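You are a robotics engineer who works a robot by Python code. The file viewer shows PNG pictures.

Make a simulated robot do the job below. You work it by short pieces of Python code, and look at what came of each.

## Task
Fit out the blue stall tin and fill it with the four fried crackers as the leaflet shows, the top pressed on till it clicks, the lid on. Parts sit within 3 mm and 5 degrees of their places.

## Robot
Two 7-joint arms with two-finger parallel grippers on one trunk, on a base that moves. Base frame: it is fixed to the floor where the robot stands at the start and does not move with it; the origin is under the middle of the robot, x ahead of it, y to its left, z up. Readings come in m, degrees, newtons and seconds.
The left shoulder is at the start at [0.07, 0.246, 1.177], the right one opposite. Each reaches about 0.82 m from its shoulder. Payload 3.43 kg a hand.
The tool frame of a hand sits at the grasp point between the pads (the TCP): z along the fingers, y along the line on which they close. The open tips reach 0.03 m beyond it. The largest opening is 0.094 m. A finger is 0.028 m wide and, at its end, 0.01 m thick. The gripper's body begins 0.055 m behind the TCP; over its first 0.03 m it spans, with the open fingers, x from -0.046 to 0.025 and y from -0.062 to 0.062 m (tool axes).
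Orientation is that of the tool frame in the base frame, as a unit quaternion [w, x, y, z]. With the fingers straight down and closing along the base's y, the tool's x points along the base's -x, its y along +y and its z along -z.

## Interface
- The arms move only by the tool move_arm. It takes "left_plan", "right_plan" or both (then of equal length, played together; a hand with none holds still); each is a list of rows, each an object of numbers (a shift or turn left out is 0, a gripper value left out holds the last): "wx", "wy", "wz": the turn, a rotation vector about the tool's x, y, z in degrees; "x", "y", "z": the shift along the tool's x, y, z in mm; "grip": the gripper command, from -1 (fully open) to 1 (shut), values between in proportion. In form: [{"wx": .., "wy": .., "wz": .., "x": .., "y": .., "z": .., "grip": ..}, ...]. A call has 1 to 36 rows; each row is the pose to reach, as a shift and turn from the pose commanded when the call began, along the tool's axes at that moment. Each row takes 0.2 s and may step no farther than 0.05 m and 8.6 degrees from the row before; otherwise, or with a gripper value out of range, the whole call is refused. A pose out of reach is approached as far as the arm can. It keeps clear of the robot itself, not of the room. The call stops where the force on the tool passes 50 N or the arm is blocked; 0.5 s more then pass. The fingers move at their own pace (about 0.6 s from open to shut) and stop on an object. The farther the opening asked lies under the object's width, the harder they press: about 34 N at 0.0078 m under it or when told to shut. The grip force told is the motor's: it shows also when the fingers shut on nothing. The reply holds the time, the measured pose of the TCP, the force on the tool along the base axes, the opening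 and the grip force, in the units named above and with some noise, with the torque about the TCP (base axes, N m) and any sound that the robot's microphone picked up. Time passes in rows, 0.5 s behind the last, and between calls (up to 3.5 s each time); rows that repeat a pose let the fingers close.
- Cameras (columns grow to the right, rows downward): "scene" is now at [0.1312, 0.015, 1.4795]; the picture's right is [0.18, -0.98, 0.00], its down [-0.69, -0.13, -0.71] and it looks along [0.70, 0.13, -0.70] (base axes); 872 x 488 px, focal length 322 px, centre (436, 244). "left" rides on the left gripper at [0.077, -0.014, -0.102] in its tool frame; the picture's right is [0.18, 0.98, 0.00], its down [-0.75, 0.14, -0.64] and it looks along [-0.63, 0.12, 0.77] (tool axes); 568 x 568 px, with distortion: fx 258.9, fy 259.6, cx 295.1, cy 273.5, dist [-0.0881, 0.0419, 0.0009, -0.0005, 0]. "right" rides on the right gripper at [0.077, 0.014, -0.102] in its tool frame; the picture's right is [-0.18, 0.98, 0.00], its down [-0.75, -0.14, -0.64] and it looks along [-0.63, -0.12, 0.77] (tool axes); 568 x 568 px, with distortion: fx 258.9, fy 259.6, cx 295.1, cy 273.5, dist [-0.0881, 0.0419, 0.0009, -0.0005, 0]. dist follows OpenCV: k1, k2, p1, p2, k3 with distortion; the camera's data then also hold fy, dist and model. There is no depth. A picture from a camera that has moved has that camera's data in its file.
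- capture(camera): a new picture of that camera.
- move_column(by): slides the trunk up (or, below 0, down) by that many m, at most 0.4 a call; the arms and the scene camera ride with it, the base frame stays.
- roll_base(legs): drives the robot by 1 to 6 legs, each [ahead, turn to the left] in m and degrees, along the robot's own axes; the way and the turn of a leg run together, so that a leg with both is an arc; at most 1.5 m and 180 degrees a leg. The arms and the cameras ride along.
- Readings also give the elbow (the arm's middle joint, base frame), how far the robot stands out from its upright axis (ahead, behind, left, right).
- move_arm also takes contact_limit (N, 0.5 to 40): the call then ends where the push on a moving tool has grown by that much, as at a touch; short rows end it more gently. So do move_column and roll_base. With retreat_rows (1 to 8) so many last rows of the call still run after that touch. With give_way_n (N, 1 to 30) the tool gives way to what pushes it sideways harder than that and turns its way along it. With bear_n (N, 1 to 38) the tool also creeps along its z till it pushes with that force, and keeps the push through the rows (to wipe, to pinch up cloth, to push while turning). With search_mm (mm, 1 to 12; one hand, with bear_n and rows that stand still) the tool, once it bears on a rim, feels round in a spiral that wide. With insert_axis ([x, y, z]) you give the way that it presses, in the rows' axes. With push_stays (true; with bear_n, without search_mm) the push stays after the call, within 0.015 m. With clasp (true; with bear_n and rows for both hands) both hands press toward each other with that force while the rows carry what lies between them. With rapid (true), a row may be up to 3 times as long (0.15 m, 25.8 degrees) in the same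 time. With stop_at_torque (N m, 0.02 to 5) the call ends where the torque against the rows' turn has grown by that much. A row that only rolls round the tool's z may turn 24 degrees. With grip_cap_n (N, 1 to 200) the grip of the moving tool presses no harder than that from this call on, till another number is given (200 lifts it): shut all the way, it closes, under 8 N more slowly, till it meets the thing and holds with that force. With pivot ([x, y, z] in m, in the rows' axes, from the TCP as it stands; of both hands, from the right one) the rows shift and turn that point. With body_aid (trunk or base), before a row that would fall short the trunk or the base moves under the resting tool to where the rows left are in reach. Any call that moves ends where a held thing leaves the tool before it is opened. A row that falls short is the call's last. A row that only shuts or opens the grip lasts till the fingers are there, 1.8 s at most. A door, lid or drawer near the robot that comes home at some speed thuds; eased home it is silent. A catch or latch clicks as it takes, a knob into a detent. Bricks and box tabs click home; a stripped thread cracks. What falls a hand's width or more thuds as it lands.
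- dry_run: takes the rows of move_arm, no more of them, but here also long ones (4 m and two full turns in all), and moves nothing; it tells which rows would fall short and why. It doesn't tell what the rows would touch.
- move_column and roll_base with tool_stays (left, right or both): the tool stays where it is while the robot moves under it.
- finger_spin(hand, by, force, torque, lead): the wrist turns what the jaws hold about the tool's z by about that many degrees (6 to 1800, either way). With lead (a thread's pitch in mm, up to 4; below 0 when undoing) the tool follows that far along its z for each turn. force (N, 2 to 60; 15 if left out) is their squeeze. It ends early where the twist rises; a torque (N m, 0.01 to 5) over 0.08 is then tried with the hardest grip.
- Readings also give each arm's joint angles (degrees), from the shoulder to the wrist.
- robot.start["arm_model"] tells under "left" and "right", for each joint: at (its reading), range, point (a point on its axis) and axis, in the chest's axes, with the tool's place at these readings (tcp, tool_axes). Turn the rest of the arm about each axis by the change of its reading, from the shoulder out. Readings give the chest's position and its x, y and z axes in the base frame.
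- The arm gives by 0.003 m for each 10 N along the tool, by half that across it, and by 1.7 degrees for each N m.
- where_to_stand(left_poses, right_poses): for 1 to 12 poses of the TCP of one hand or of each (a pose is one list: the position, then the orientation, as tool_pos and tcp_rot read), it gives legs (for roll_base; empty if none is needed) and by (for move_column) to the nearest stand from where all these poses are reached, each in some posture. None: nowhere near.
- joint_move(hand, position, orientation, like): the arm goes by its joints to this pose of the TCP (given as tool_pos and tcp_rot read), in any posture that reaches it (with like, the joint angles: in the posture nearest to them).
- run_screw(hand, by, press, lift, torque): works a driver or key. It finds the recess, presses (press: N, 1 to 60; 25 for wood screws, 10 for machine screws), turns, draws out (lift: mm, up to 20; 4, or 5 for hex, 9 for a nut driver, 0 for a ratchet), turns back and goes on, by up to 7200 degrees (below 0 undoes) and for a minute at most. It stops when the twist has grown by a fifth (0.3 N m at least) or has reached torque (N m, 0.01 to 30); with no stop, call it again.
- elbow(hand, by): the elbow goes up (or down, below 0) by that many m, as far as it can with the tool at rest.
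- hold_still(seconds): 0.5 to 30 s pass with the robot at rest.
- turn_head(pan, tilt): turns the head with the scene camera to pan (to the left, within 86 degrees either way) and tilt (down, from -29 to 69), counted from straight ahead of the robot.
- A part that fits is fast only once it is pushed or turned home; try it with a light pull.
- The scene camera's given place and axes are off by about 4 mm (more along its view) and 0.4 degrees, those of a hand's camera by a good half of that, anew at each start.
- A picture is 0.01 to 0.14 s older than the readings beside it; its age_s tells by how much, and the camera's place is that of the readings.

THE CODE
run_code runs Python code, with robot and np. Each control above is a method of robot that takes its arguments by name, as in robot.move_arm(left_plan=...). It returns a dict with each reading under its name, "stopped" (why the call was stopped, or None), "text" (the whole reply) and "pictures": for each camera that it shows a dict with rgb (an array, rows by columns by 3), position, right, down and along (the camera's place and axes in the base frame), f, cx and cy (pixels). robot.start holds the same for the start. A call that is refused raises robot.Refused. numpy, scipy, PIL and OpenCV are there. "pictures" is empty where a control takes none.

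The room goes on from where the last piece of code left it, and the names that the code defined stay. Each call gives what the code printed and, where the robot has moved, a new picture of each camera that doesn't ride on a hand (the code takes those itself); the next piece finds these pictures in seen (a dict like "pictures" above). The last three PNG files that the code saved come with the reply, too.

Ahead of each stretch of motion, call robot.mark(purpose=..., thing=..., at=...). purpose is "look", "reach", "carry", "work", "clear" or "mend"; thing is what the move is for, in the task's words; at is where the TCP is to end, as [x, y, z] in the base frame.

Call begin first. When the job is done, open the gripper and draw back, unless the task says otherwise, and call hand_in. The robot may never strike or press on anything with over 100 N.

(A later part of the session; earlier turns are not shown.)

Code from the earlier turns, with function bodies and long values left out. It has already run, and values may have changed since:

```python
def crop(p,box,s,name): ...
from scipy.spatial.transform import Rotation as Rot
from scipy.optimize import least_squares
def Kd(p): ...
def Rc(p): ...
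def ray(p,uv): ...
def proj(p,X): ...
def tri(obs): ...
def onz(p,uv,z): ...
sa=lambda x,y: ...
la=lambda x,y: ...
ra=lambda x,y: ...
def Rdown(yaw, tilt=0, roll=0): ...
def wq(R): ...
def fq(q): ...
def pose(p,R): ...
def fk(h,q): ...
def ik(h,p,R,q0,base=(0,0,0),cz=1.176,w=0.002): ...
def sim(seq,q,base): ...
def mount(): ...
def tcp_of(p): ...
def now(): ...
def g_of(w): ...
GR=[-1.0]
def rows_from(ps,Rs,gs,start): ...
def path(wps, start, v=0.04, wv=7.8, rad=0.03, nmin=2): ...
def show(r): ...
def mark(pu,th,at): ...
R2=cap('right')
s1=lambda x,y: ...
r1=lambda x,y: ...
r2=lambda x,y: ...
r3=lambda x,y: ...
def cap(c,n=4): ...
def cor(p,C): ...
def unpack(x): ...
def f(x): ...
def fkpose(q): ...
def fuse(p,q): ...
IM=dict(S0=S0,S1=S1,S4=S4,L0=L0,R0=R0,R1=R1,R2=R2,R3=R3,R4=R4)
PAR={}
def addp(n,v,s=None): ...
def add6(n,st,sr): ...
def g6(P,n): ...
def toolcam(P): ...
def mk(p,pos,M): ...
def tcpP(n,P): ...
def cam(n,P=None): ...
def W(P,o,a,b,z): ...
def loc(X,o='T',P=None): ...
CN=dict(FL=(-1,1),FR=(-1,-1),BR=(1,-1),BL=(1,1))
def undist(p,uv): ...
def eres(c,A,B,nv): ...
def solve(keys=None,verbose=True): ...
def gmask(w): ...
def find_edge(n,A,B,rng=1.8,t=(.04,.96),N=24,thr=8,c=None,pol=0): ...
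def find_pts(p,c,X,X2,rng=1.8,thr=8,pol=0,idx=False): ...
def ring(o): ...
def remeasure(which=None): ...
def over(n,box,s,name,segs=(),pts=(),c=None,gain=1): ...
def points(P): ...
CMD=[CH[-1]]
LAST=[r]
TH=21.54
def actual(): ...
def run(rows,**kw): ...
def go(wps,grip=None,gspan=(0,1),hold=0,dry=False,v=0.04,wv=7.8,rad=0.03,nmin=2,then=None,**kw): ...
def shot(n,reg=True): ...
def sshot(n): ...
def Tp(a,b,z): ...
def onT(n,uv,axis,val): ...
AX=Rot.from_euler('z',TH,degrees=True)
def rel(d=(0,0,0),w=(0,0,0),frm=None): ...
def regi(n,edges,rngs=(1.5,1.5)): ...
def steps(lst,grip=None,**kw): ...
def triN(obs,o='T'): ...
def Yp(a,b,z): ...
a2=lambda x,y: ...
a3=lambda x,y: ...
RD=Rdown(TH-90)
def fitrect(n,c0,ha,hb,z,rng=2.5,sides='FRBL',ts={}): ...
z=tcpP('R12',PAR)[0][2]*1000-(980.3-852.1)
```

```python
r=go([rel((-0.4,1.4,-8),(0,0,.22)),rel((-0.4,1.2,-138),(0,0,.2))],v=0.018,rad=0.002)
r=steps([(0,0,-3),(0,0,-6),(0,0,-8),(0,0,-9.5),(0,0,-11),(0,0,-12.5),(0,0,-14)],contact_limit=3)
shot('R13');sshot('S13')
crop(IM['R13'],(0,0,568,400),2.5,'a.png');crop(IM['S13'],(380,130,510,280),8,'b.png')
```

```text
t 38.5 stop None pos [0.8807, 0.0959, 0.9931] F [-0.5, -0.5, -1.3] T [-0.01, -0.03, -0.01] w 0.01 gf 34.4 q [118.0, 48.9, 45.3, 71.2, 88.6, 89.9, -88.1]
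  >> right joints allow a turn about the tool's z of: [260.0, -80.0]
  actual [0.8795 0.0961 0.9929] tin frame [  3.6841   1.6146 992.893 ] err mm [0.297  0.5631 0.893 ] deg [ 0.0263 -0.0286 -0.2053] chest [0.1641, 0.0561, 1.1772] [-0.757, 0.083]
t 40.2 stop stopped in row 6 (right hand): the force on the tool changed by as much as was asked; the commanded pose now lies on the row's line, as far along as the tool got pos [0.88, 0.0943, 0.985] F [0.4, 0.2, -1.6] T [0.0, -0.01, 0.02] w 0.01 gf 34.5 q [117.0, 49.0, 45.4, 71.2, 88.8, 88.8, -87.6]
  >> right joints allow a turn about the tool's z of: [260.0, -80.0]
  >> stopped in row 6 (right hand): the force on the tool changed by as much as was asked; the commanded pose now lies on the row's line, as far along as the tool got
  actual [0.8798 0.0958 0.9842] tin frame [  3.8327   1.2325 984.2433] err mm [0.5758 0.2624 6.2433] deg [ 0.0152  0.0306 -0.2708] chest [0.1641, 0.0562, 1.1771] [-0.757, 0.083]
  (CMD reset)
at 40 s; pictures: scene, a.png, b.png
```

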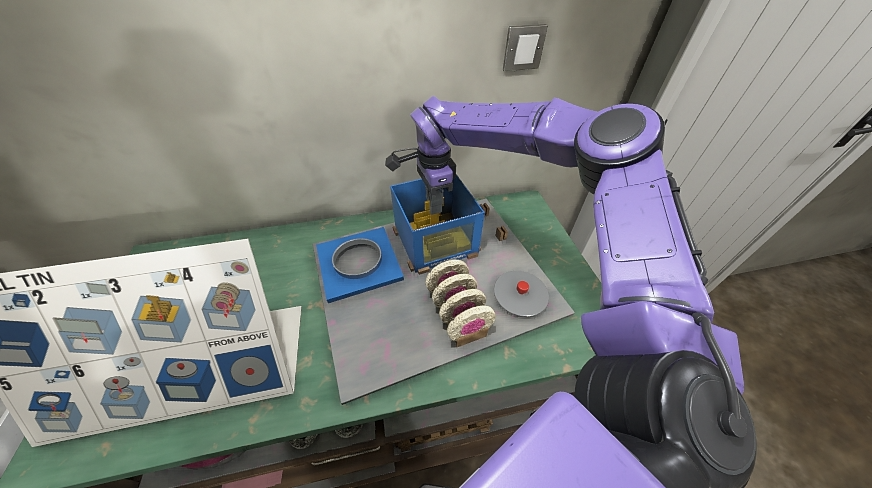

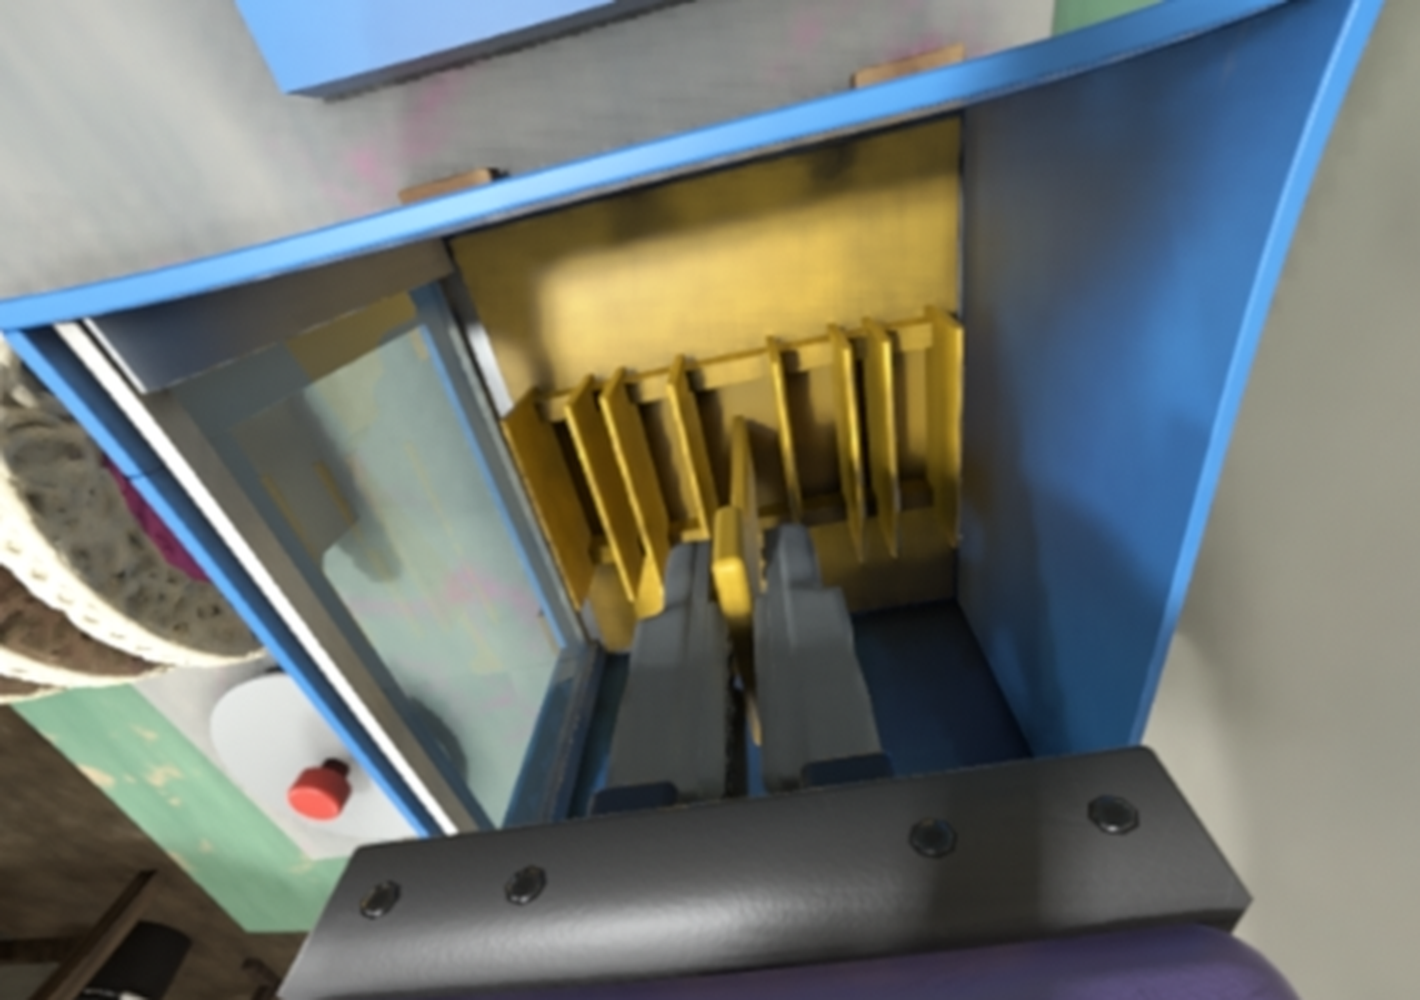

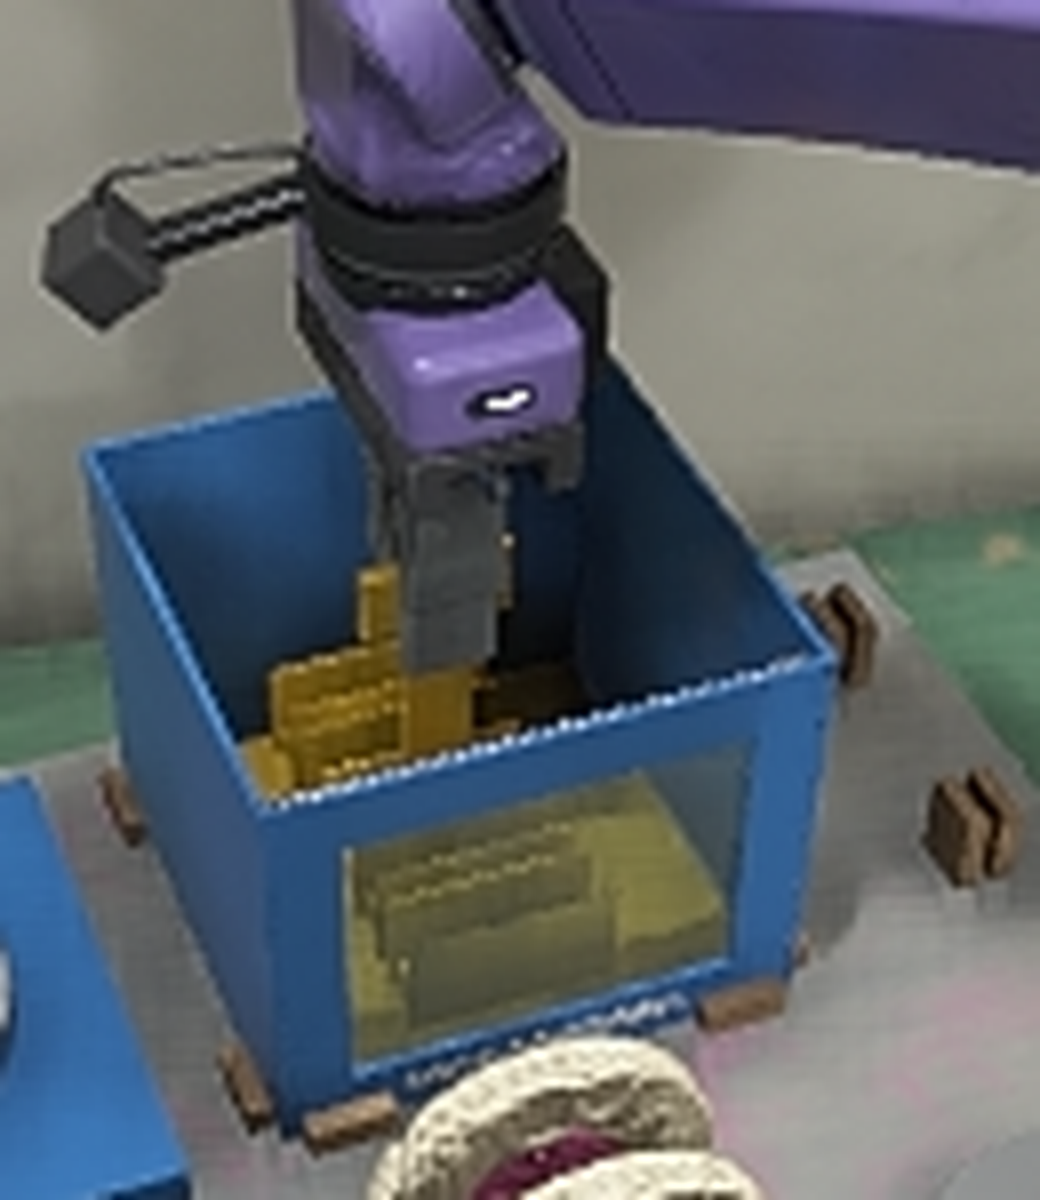

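```python
regi('R13',ring('T')+ring('I')+[('OFR','OBR')],rngs=(2.5,1.5,1.5))
z=tcpP('R13',PAR)[0][2]*1000-(980.3-852.1);print(z)
fitrect('R13',(4,0.6),75.4,79.3,z,rng=1.2,ts=dict(F=(.02,.35),B=(.6,.98)))
print('cr tops',[onT('R2',(x/2.5,y/2.5),2,955).round(1) for x,y in [(560,600),(640,640),(714,655),(788,665)]])
crop(R2,(205,175,345,290),10,'a.png');crop(IM['R9'],(0,80,250,260),5.5,'b.png');crop(IM['S13'],(415,250,510,355),11,'c.png')
```

```text
R13 [-0.1021 -0.0617  0.1233 -2.1511 -0.3003 -2.1348] [('TBR', 'TBL', 15, 0.2), ('TBL', 'TFL', 21, -0.32), ('IBR', 'IBL', 15, -0.22), ('IBL', 'IFL', 20, 0.46), ('OFR', 'OBR', 10, -0.07)]
856.166646146891
R13 centre [ 3.16 -0.08] yaw -0.32 grow 0.23 {'F': (36, 0.03), 'R': (0, 0.0), 'B': (32, 0.0), 'L': (35, 0.01)}
cr tops [array([-282.8,   48.7,  955. ]), array([-243.1,   33.7,  955. ]), array([-205.9,   32.4,  955. ]), array([-168.1,   34.2,  955. ])]
at 40 s; pictures: a.png, b.png, c.png
```

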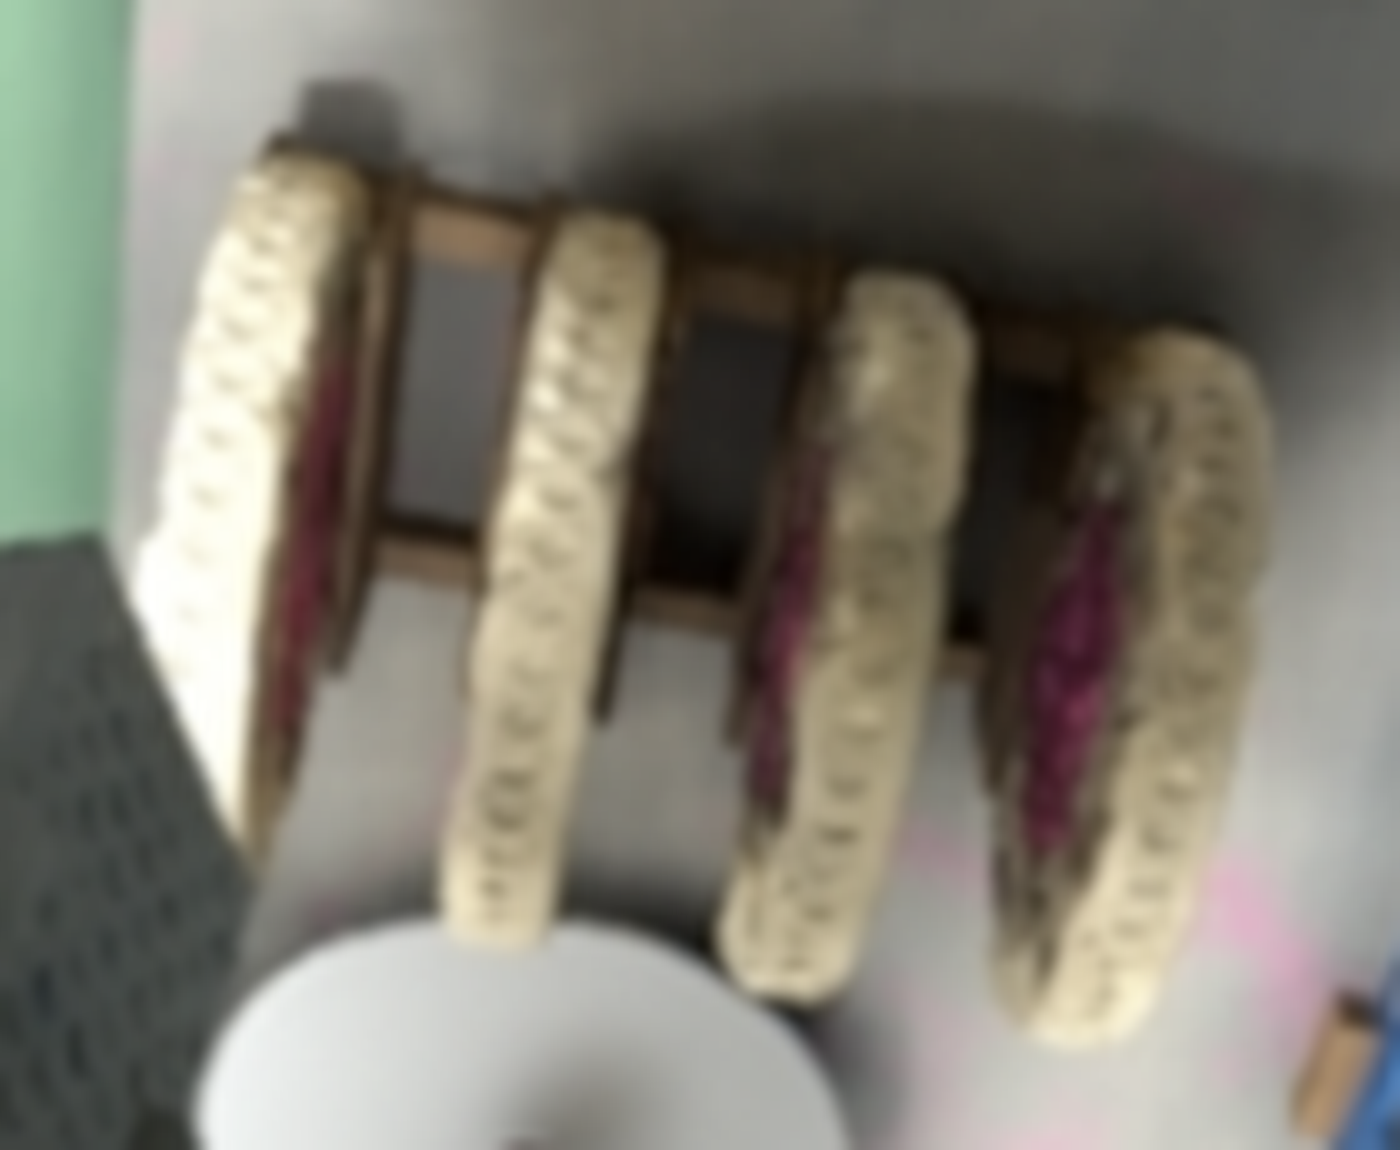

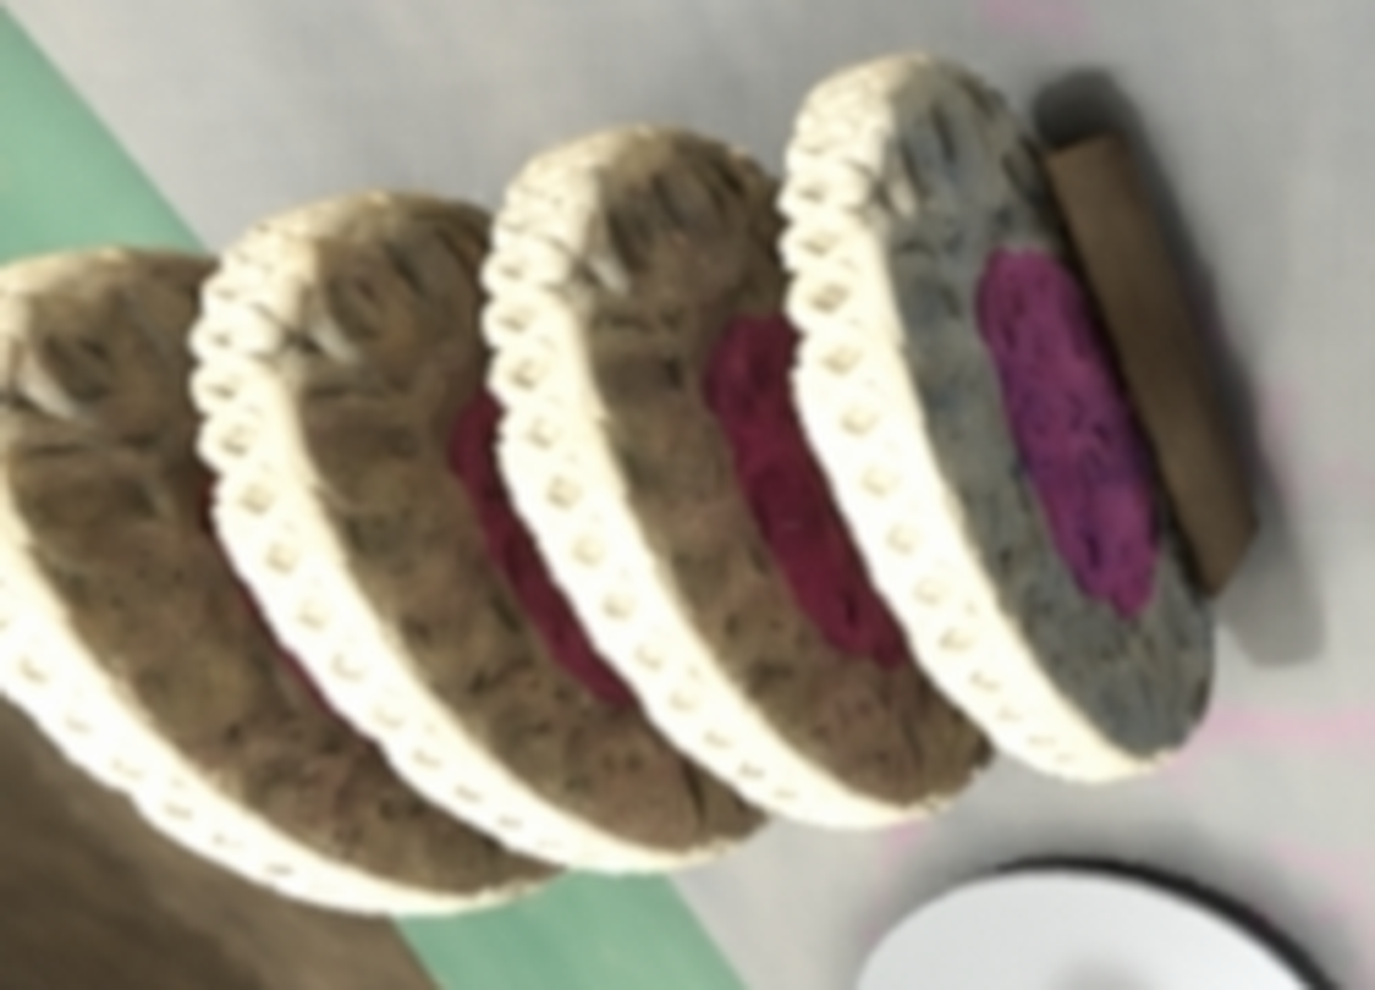

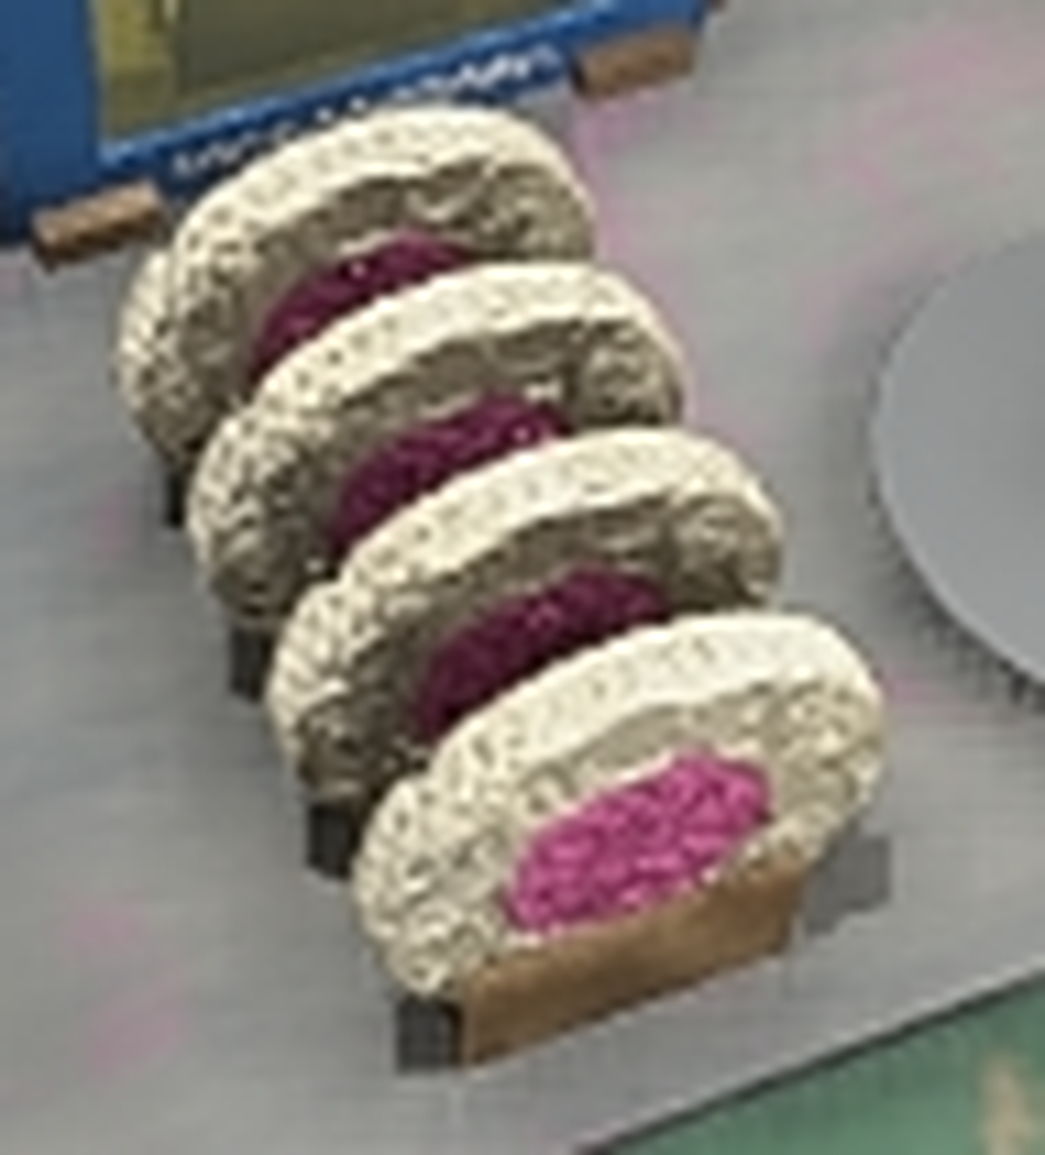

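```python
T=[('R2',(205+605/10,175+213/10)),('R2',(205+500/10,175+948/10)),('R2',(205+905/10,175+272/10)),('R2',(205+795/10,175+1003/10)),('R9',(905/5.5,80+55/5.5)),('R9',(1120/5.5,80+782/5.5)),('R9',(625/5.5,80+125/5.5)),('R9',(865/5.5,80+829/5.5)),('R6',(524/2.5,199/2.5)),('R6',(586/2.5,427/2.5)),('R12',(335/2.5,250/2.5)),('R12',(415/2.5,476/2.5))]
def lray(n,uv):
    o,v=ray(cam(n),uv);lo=loc(o);return lo*1000,loc(o+v)-lo
def f(x):
    o=[]
    for n,uv in T:
        p,v=lray(n,uv);d=v[1:]/np.linalg.norm(v[1:]);e=x[:2]-p[1:];o.append(abs(d[0]*e[1]-d[1]*e[0])-x[2])
    return o
s=least_squares(f,[40,905,52]);print(s.x,s.fun);CB,CZ,CR=s.x
def oncyl(n,uv,b=None,z=None,r=None):
    p,v=lray(n,uv);e=p[1:]-[CB if b is None else b,CZ if z is None else z];A=v[1:]@v[1:];B=e@v[1:];C=e@e-(CR if r is None else r)**2
    return p+v*(-B-np.sqrt(max(B*B-A*C,0)))/A
for pr in [((135,575),(265,600)),((185,320),(310,350)),((465,720),(585,740)),((447,850),(565,870)),((520,380),(640,400)),((785,800),(900,820)),((830,440),(965,460)),((1090,830),(1212,850)),((1145,480),(1268,510))]:
    print([oncyl('R2',(205+x/10,175+y/10),r=CR-1).round(1) for x,y in pr])
for pr in [((835,505),(945,460)),((540,575),(665,535)),((262,610),(375,590))]:
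    print([oncyl('R9',(x/5.5,80+y/5.5),r=CR-1).round(1) for x,y in pr])
print('stand',triN([('R9',(1047/5.5,80+152/5.5)),('R6',(563/2.5,229/2.5)),('R12',(388/2.5,275/2.5))]))
# finger profile in the tool frame
def ontool(uv,ax,val):
    o,v=ray(cam('tool'),uv);return ((o+v*(val/1000-o[ax])/v[ax])*1000).round(1)
for xy in [(826,143),(900,128),(975,150),(1032,325),(1115,335),(1190,540),(1275,740),(845,350),(830,375),(875,640),(865,655),(920,990)]:print(xy,ontool((225+xy[0]/8,190+xy[1]/8),0,13.5))
```

```text
[ 34.6907 903.8896  50.2796] [ 0.141  -0.1209  0.4062  0.6531 -0.5018  0.4576 -0.0939 -0.2281  0.2204  0.0367 -0.2065 -0.7636]
[array([-290.8,   53.9,  949.3]), array([-275.4,   53.7,  949.3])]
[array([-290.4,   77.2,  928.8]), array([-275.4,   76.7,  929.6])]
[array([-250.1,   43.8,  952.3]), array([-235.5,   44. ,  952.3])]
[array([-250.2,   23.6,  951.9]), array([-235.2,   23.6,  951.9])]
[array([-250.5,   77.4,  928.4]), array([-235.9,   77.6,  928.1])]
[array([-210.2,   40.8,  952.8]), array([-195.7,   40.8,  952.8])]
[array([-212.5,   77.4,  928.4]), array([-195.7,   77.9,  927.6])]
[array([-172.2,   44. ,  952.3]), array([-156.4,   44.3,  952.2])]
[array([-172.8,   79. ,  925.5]), array([-156.8,   78.6,  926.2])]
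[array([-170.2,   43.6,  952.4]), array([-154.7,   45.5,  952. ])]
[array([-211.5,   43.7,  952.3]), array([-193. ,   44.7,  952.1])]
[array([-250. ,   46.7,  951.7]), array([-233.9,   46.2,  951.8])]
stand (array([-155.5958,   70.1968,  876.7001]), [array([ 0.2, -1.2]), array([-0.1,  0.1]), array([0. , 0.7])])
(826, 143) [13.5 18.9 30.3]
(900, 128) [13.5 24.1 30.7]
(975, 150) [13.5 28.5 25.6]
(1032, 325) [13.5 28.1  2.8]
(1115, 335) [13.5 32.5  0.3]
(1190, 540) [ 13.5  32.  -19.4]
(1275, 740) [ 13.5  32.3 -34.4]
(845, 350) [13.5 17.2  3.3]
(830, 375) [13.5 16.   0.9]
(875, 640) [ 13.5  15.6 -23.5]
(865, 655) [ 13.5  15.  -24.5]
(920, 990) [ 13.5  14.8 -46. ]
at 40 s; pictures: none, as the robot has not moved
```

```python
p,R=CMD[0];CMD[0]=(p-np.array([.00058,.00026,.0005]),Rot.from_rotvec([0.0152,0.0306,-0.2708],degrees=True).inv()*R)
def run(rows,**kw):
    r=robot.move_arm(right_plan=rows,**kw);show(r);LAST[0]=r;p,R=CMD[0]
    PP=[(p,R)]+[(p+R.apply([w.get(k,0)/1000 for k in 'xyz']),R*Rot.from_rotvec([w.get('w'+k,0) for k in 'xyz'],degrees=True)) for w in rows]
    CMD[0]=PP[-1]
    for w in rows:
        if 'grip' in w:GR[0]=w['grip']
    a=actual()
    if r['stopped']:
        c=[(PP[i][0]*(1-t)+PP[i+1][0]*t,PP[i+int(t>.5)][1]) for i in range(len(rows)) for t in np.linspace(0,1,40)]
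        CMD[0]=min(c,key=lambda e:np.linalg.norm(e[0]-a[0]+[0,0,.0005]));print('  (CMD on line)')
    if 'bear_n' in kw:
        z=CMD[0][1].apply([0,0,1]);CMD[0]=(CMD[0][0]+z*((a[0]-CMD[0][0])@z),CMD[0][1])
    print('  actual (tin frame)',loc(a[0])*1000,'err mm',AX.inv().apply(a[0]-CMD[0][0])*1000,'deg',AX.inv().apply(np.degrees((a[1]*CMD[0][1].inv()).as_rotvec())),'trunk',r['trunk travel left (down, up)'])
    if np.linalg.norm(a[0]-CMD[0][0])>0.004: print('  !! far from the commanded pose')
    return r
CA=[-163.5,-203.2,-242.8,-282.9]
mark('clear','the yellow rack',Tp(3,0,1035))
r=steps([(0,0,0),(0,0,0.5)],grip=[g_of(0.028)]*2)
mark('reach','the first fried cracker',Tp(CA[0],CB,962))
r=go([(Tp(3,1,1042),RD),(Tp(CA[0],CB,1042),RD),(Tp(CA[0],CB,962),RD)],v=0.036)
shot('R14');sshot('S14')
crop(IM['R14'],(0,0,568,400),2.5,'a.png');crop(IM['S14'],(380,150,520,350),6,'b.png')
```

```text
t 41.0 stop None pos [0.8782, 0.0962, 0.985] F [-0.8, 0.8, -0.3] T [-0.01, 0.01, -0.02] w 0.028 gf 0.0 q [117.0, 49.1, 45.4, 71.4, 88.7, 88.8, -87.5]
  >> right joints allow a turn about the tool's z of: [260.0, -80.0]
  actual (tin frame) [  3.0049   1.4303 983.5482] err mm [-0.193   0.2261 -0.6951] deg [ 0.0229  0.0469 -0.2681] trunk [-0.757, 0.083]
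t 43.9 stop None pos [0.7115, 0.0646, 0.9621] F [-0.4, -0.3, 0.3] T [-0.01, -0.02, 0.0] w 0.028 gf 0.0 q [134.9, 70.4, 36.1, 117.5, 71.6, 88.4, -60.0]
  >> right joints allow a turn about the tool's z of: [230.0, -110.0]
  actual (tin frame) [-163.7033   33.8588  962.6459] err mm [-0.2027 -0.832   0.6459] deg [ 0.002  -0.1043 -0.0615] trunk [-0.757, 0.083]
at 44 s; pictures: scene, a.png, b.png
```

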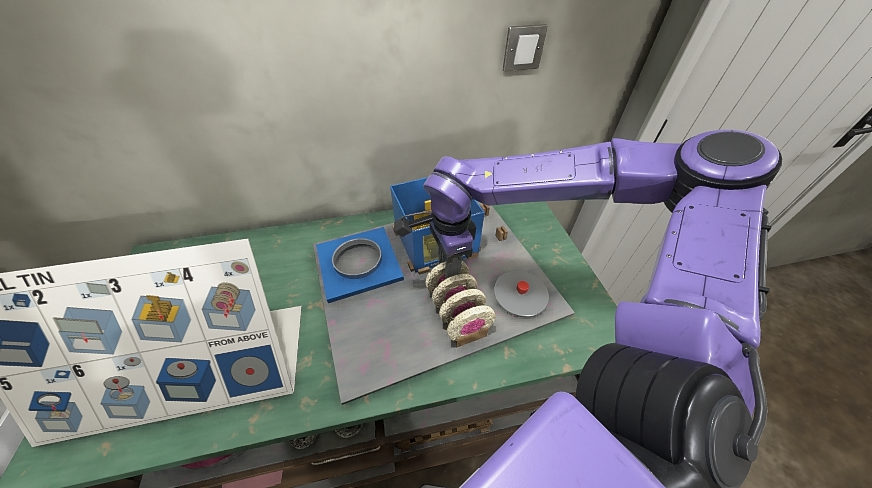

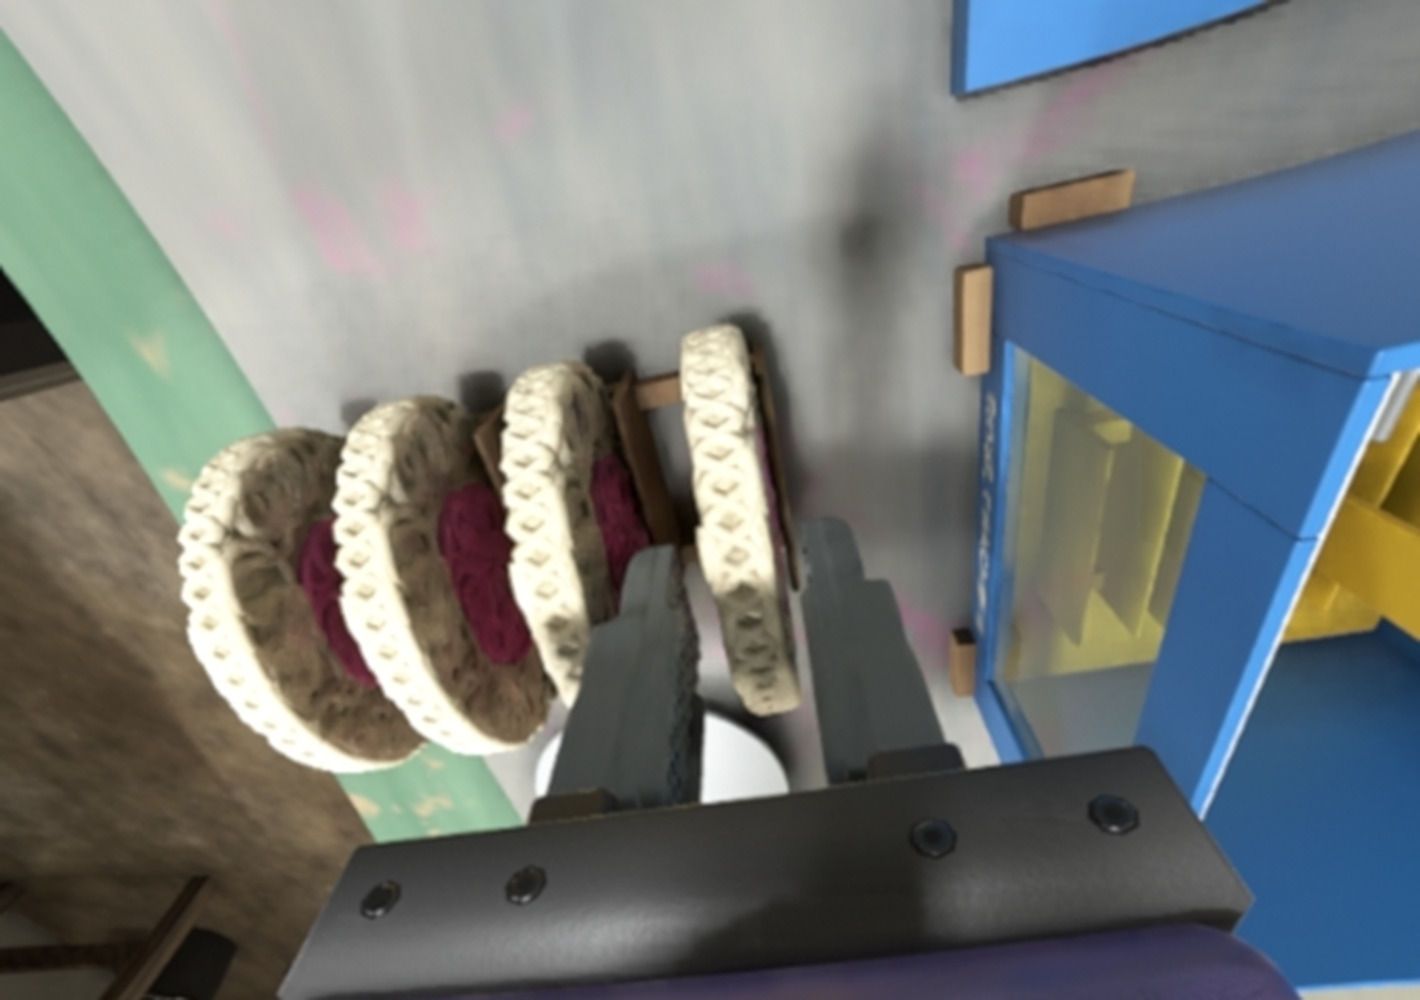

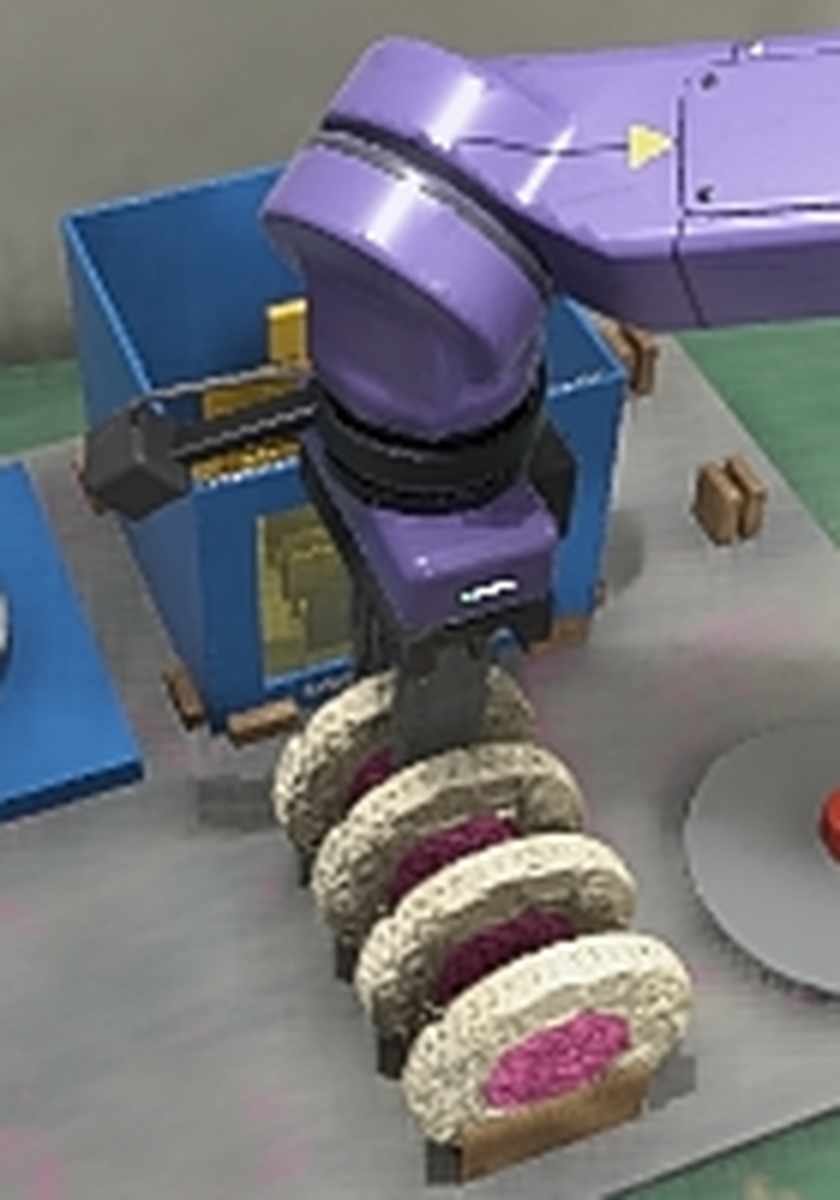

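```python
r=run([dict(grip=1.0)],grip_cap_n=8)
shot('R15');crop(IM['R15'],(200,110,400,330),6,'a.png')
```

```text
t 45.0 stop None pos [0.712, 0.0647, 0.9625] F [-0.7, 0.4, 0.0] T [-0.01, -0.02, -0.03] w 0.0146 gf 5.2 q [134.9, 70.4, 36.1, 117.4, 71.7, 88.4, -60.1]
  >> right_mean force: [0.17, -0.22, 0.08]
  >> right joints allow a turn about the tool's z of: [230.0, -110.0]
  actual (tin frame) [-163.3556   33.6832  962.8511] err mm [ 0.1451 -1.0074  0.8511] deg [ 0.0345 -0.0828 -0.0765] trunk [-0.757, 0.083]
at 45 s; pictures: scene, a.png
```

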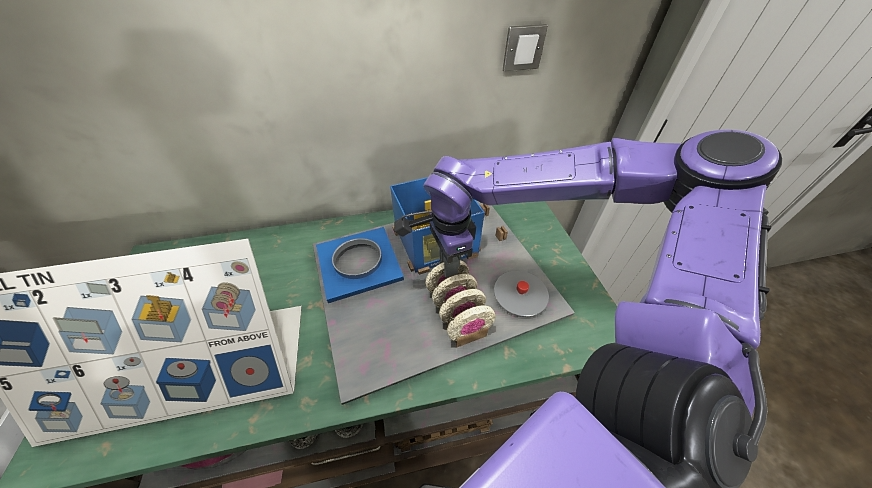

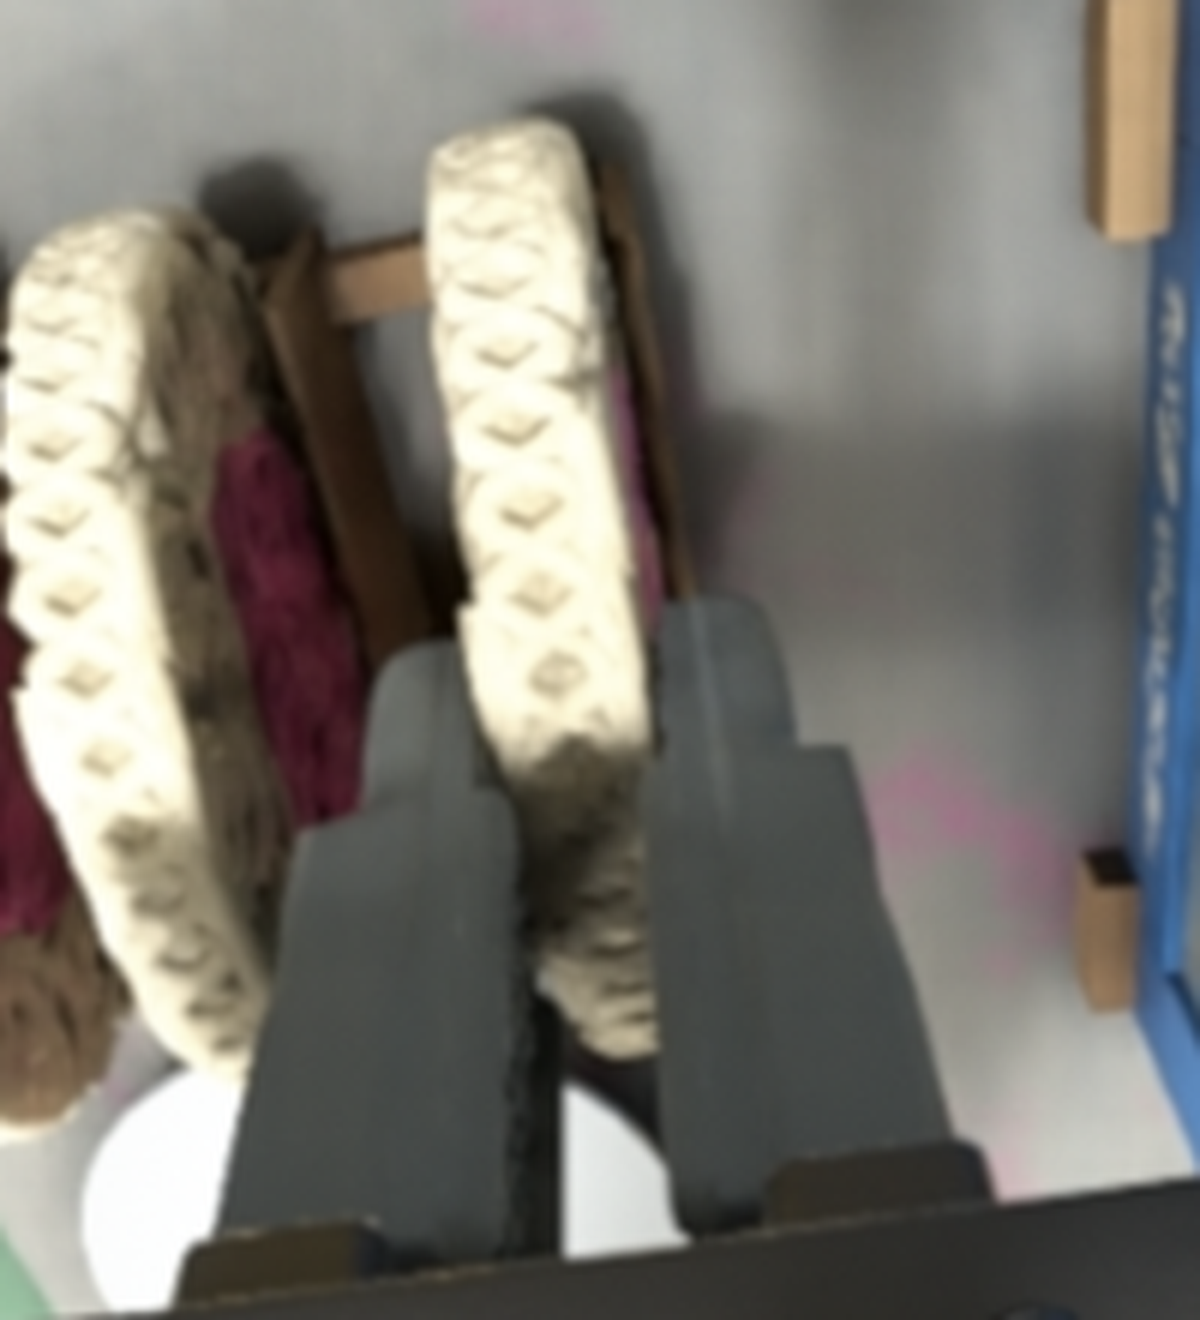

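```python
wps=[(Tp(CA[0],CB,1075),RD),(Tp(-135,28,1125),RD),(Tp(55,0,1125),RD),(Tp(59.3,-0.8,1085),RD),(Tp(59.3,-0.8,1010),RD)]
go(wps,dry=True,rad=0.02,v=0.036)
mark('carry','the first fried cracker',Tp(59.3,-0.8,969))
r=go(wps,rad=0.02,v=0.036)
shot('R16');sshot('S16')
crop(IM['R16'],(0,0,568,400),2.5,'a.png');crop(IM['R16'],(200,110,400,330),6,'b.png')
```

```text
16 every row is in reach
[[-163.0, 35.0, 973.0], [-163.0, 35.0, 999.0], [-163.0, 35.0, 1034.0], [-162.0, 34.0, 1068.0], [-150.0, 32.0, 1099.0], [-129.0, 27.0, 1122.0], [-97.0, 22.0, 1125.0], [-63.0, 17.0, 1125.0], [-29.0, 12.0, 1125.0], [5.0, 7.0, 1125.0], [38.0, 2.0, 1125.0], [57.0, -0.0, 1107.0], [59.0, -1.0, 1073.0], [59.0, -1.0, 1039.0], [59.0, -1.0, 1018.0], [59.0, -1.0, 1010.0]]
t 48.9 stop None pos [0.9333, 0.1134, 1.0103] F [-0.1, -0.6, -0.1] T [0.01, -0.03, 0.0] w 0.0145 gf 4.8 q [109.2, 36.8, 48.0, 45.0, 92.9, 97.1, -103.2]
  >> right joints allow a turn about the tool's z of: [270.0, -70.0]
  actual (tin frame) [  59.9683   -1.0601 1011.2398] err mm [ 0.6685 -0.2596  1.2398] deg [ 0.0472 -0.0249 -0.027 ] trunk [-0.757, 0.083]
at 49 s; pictures: scene, a.png, b.png
```

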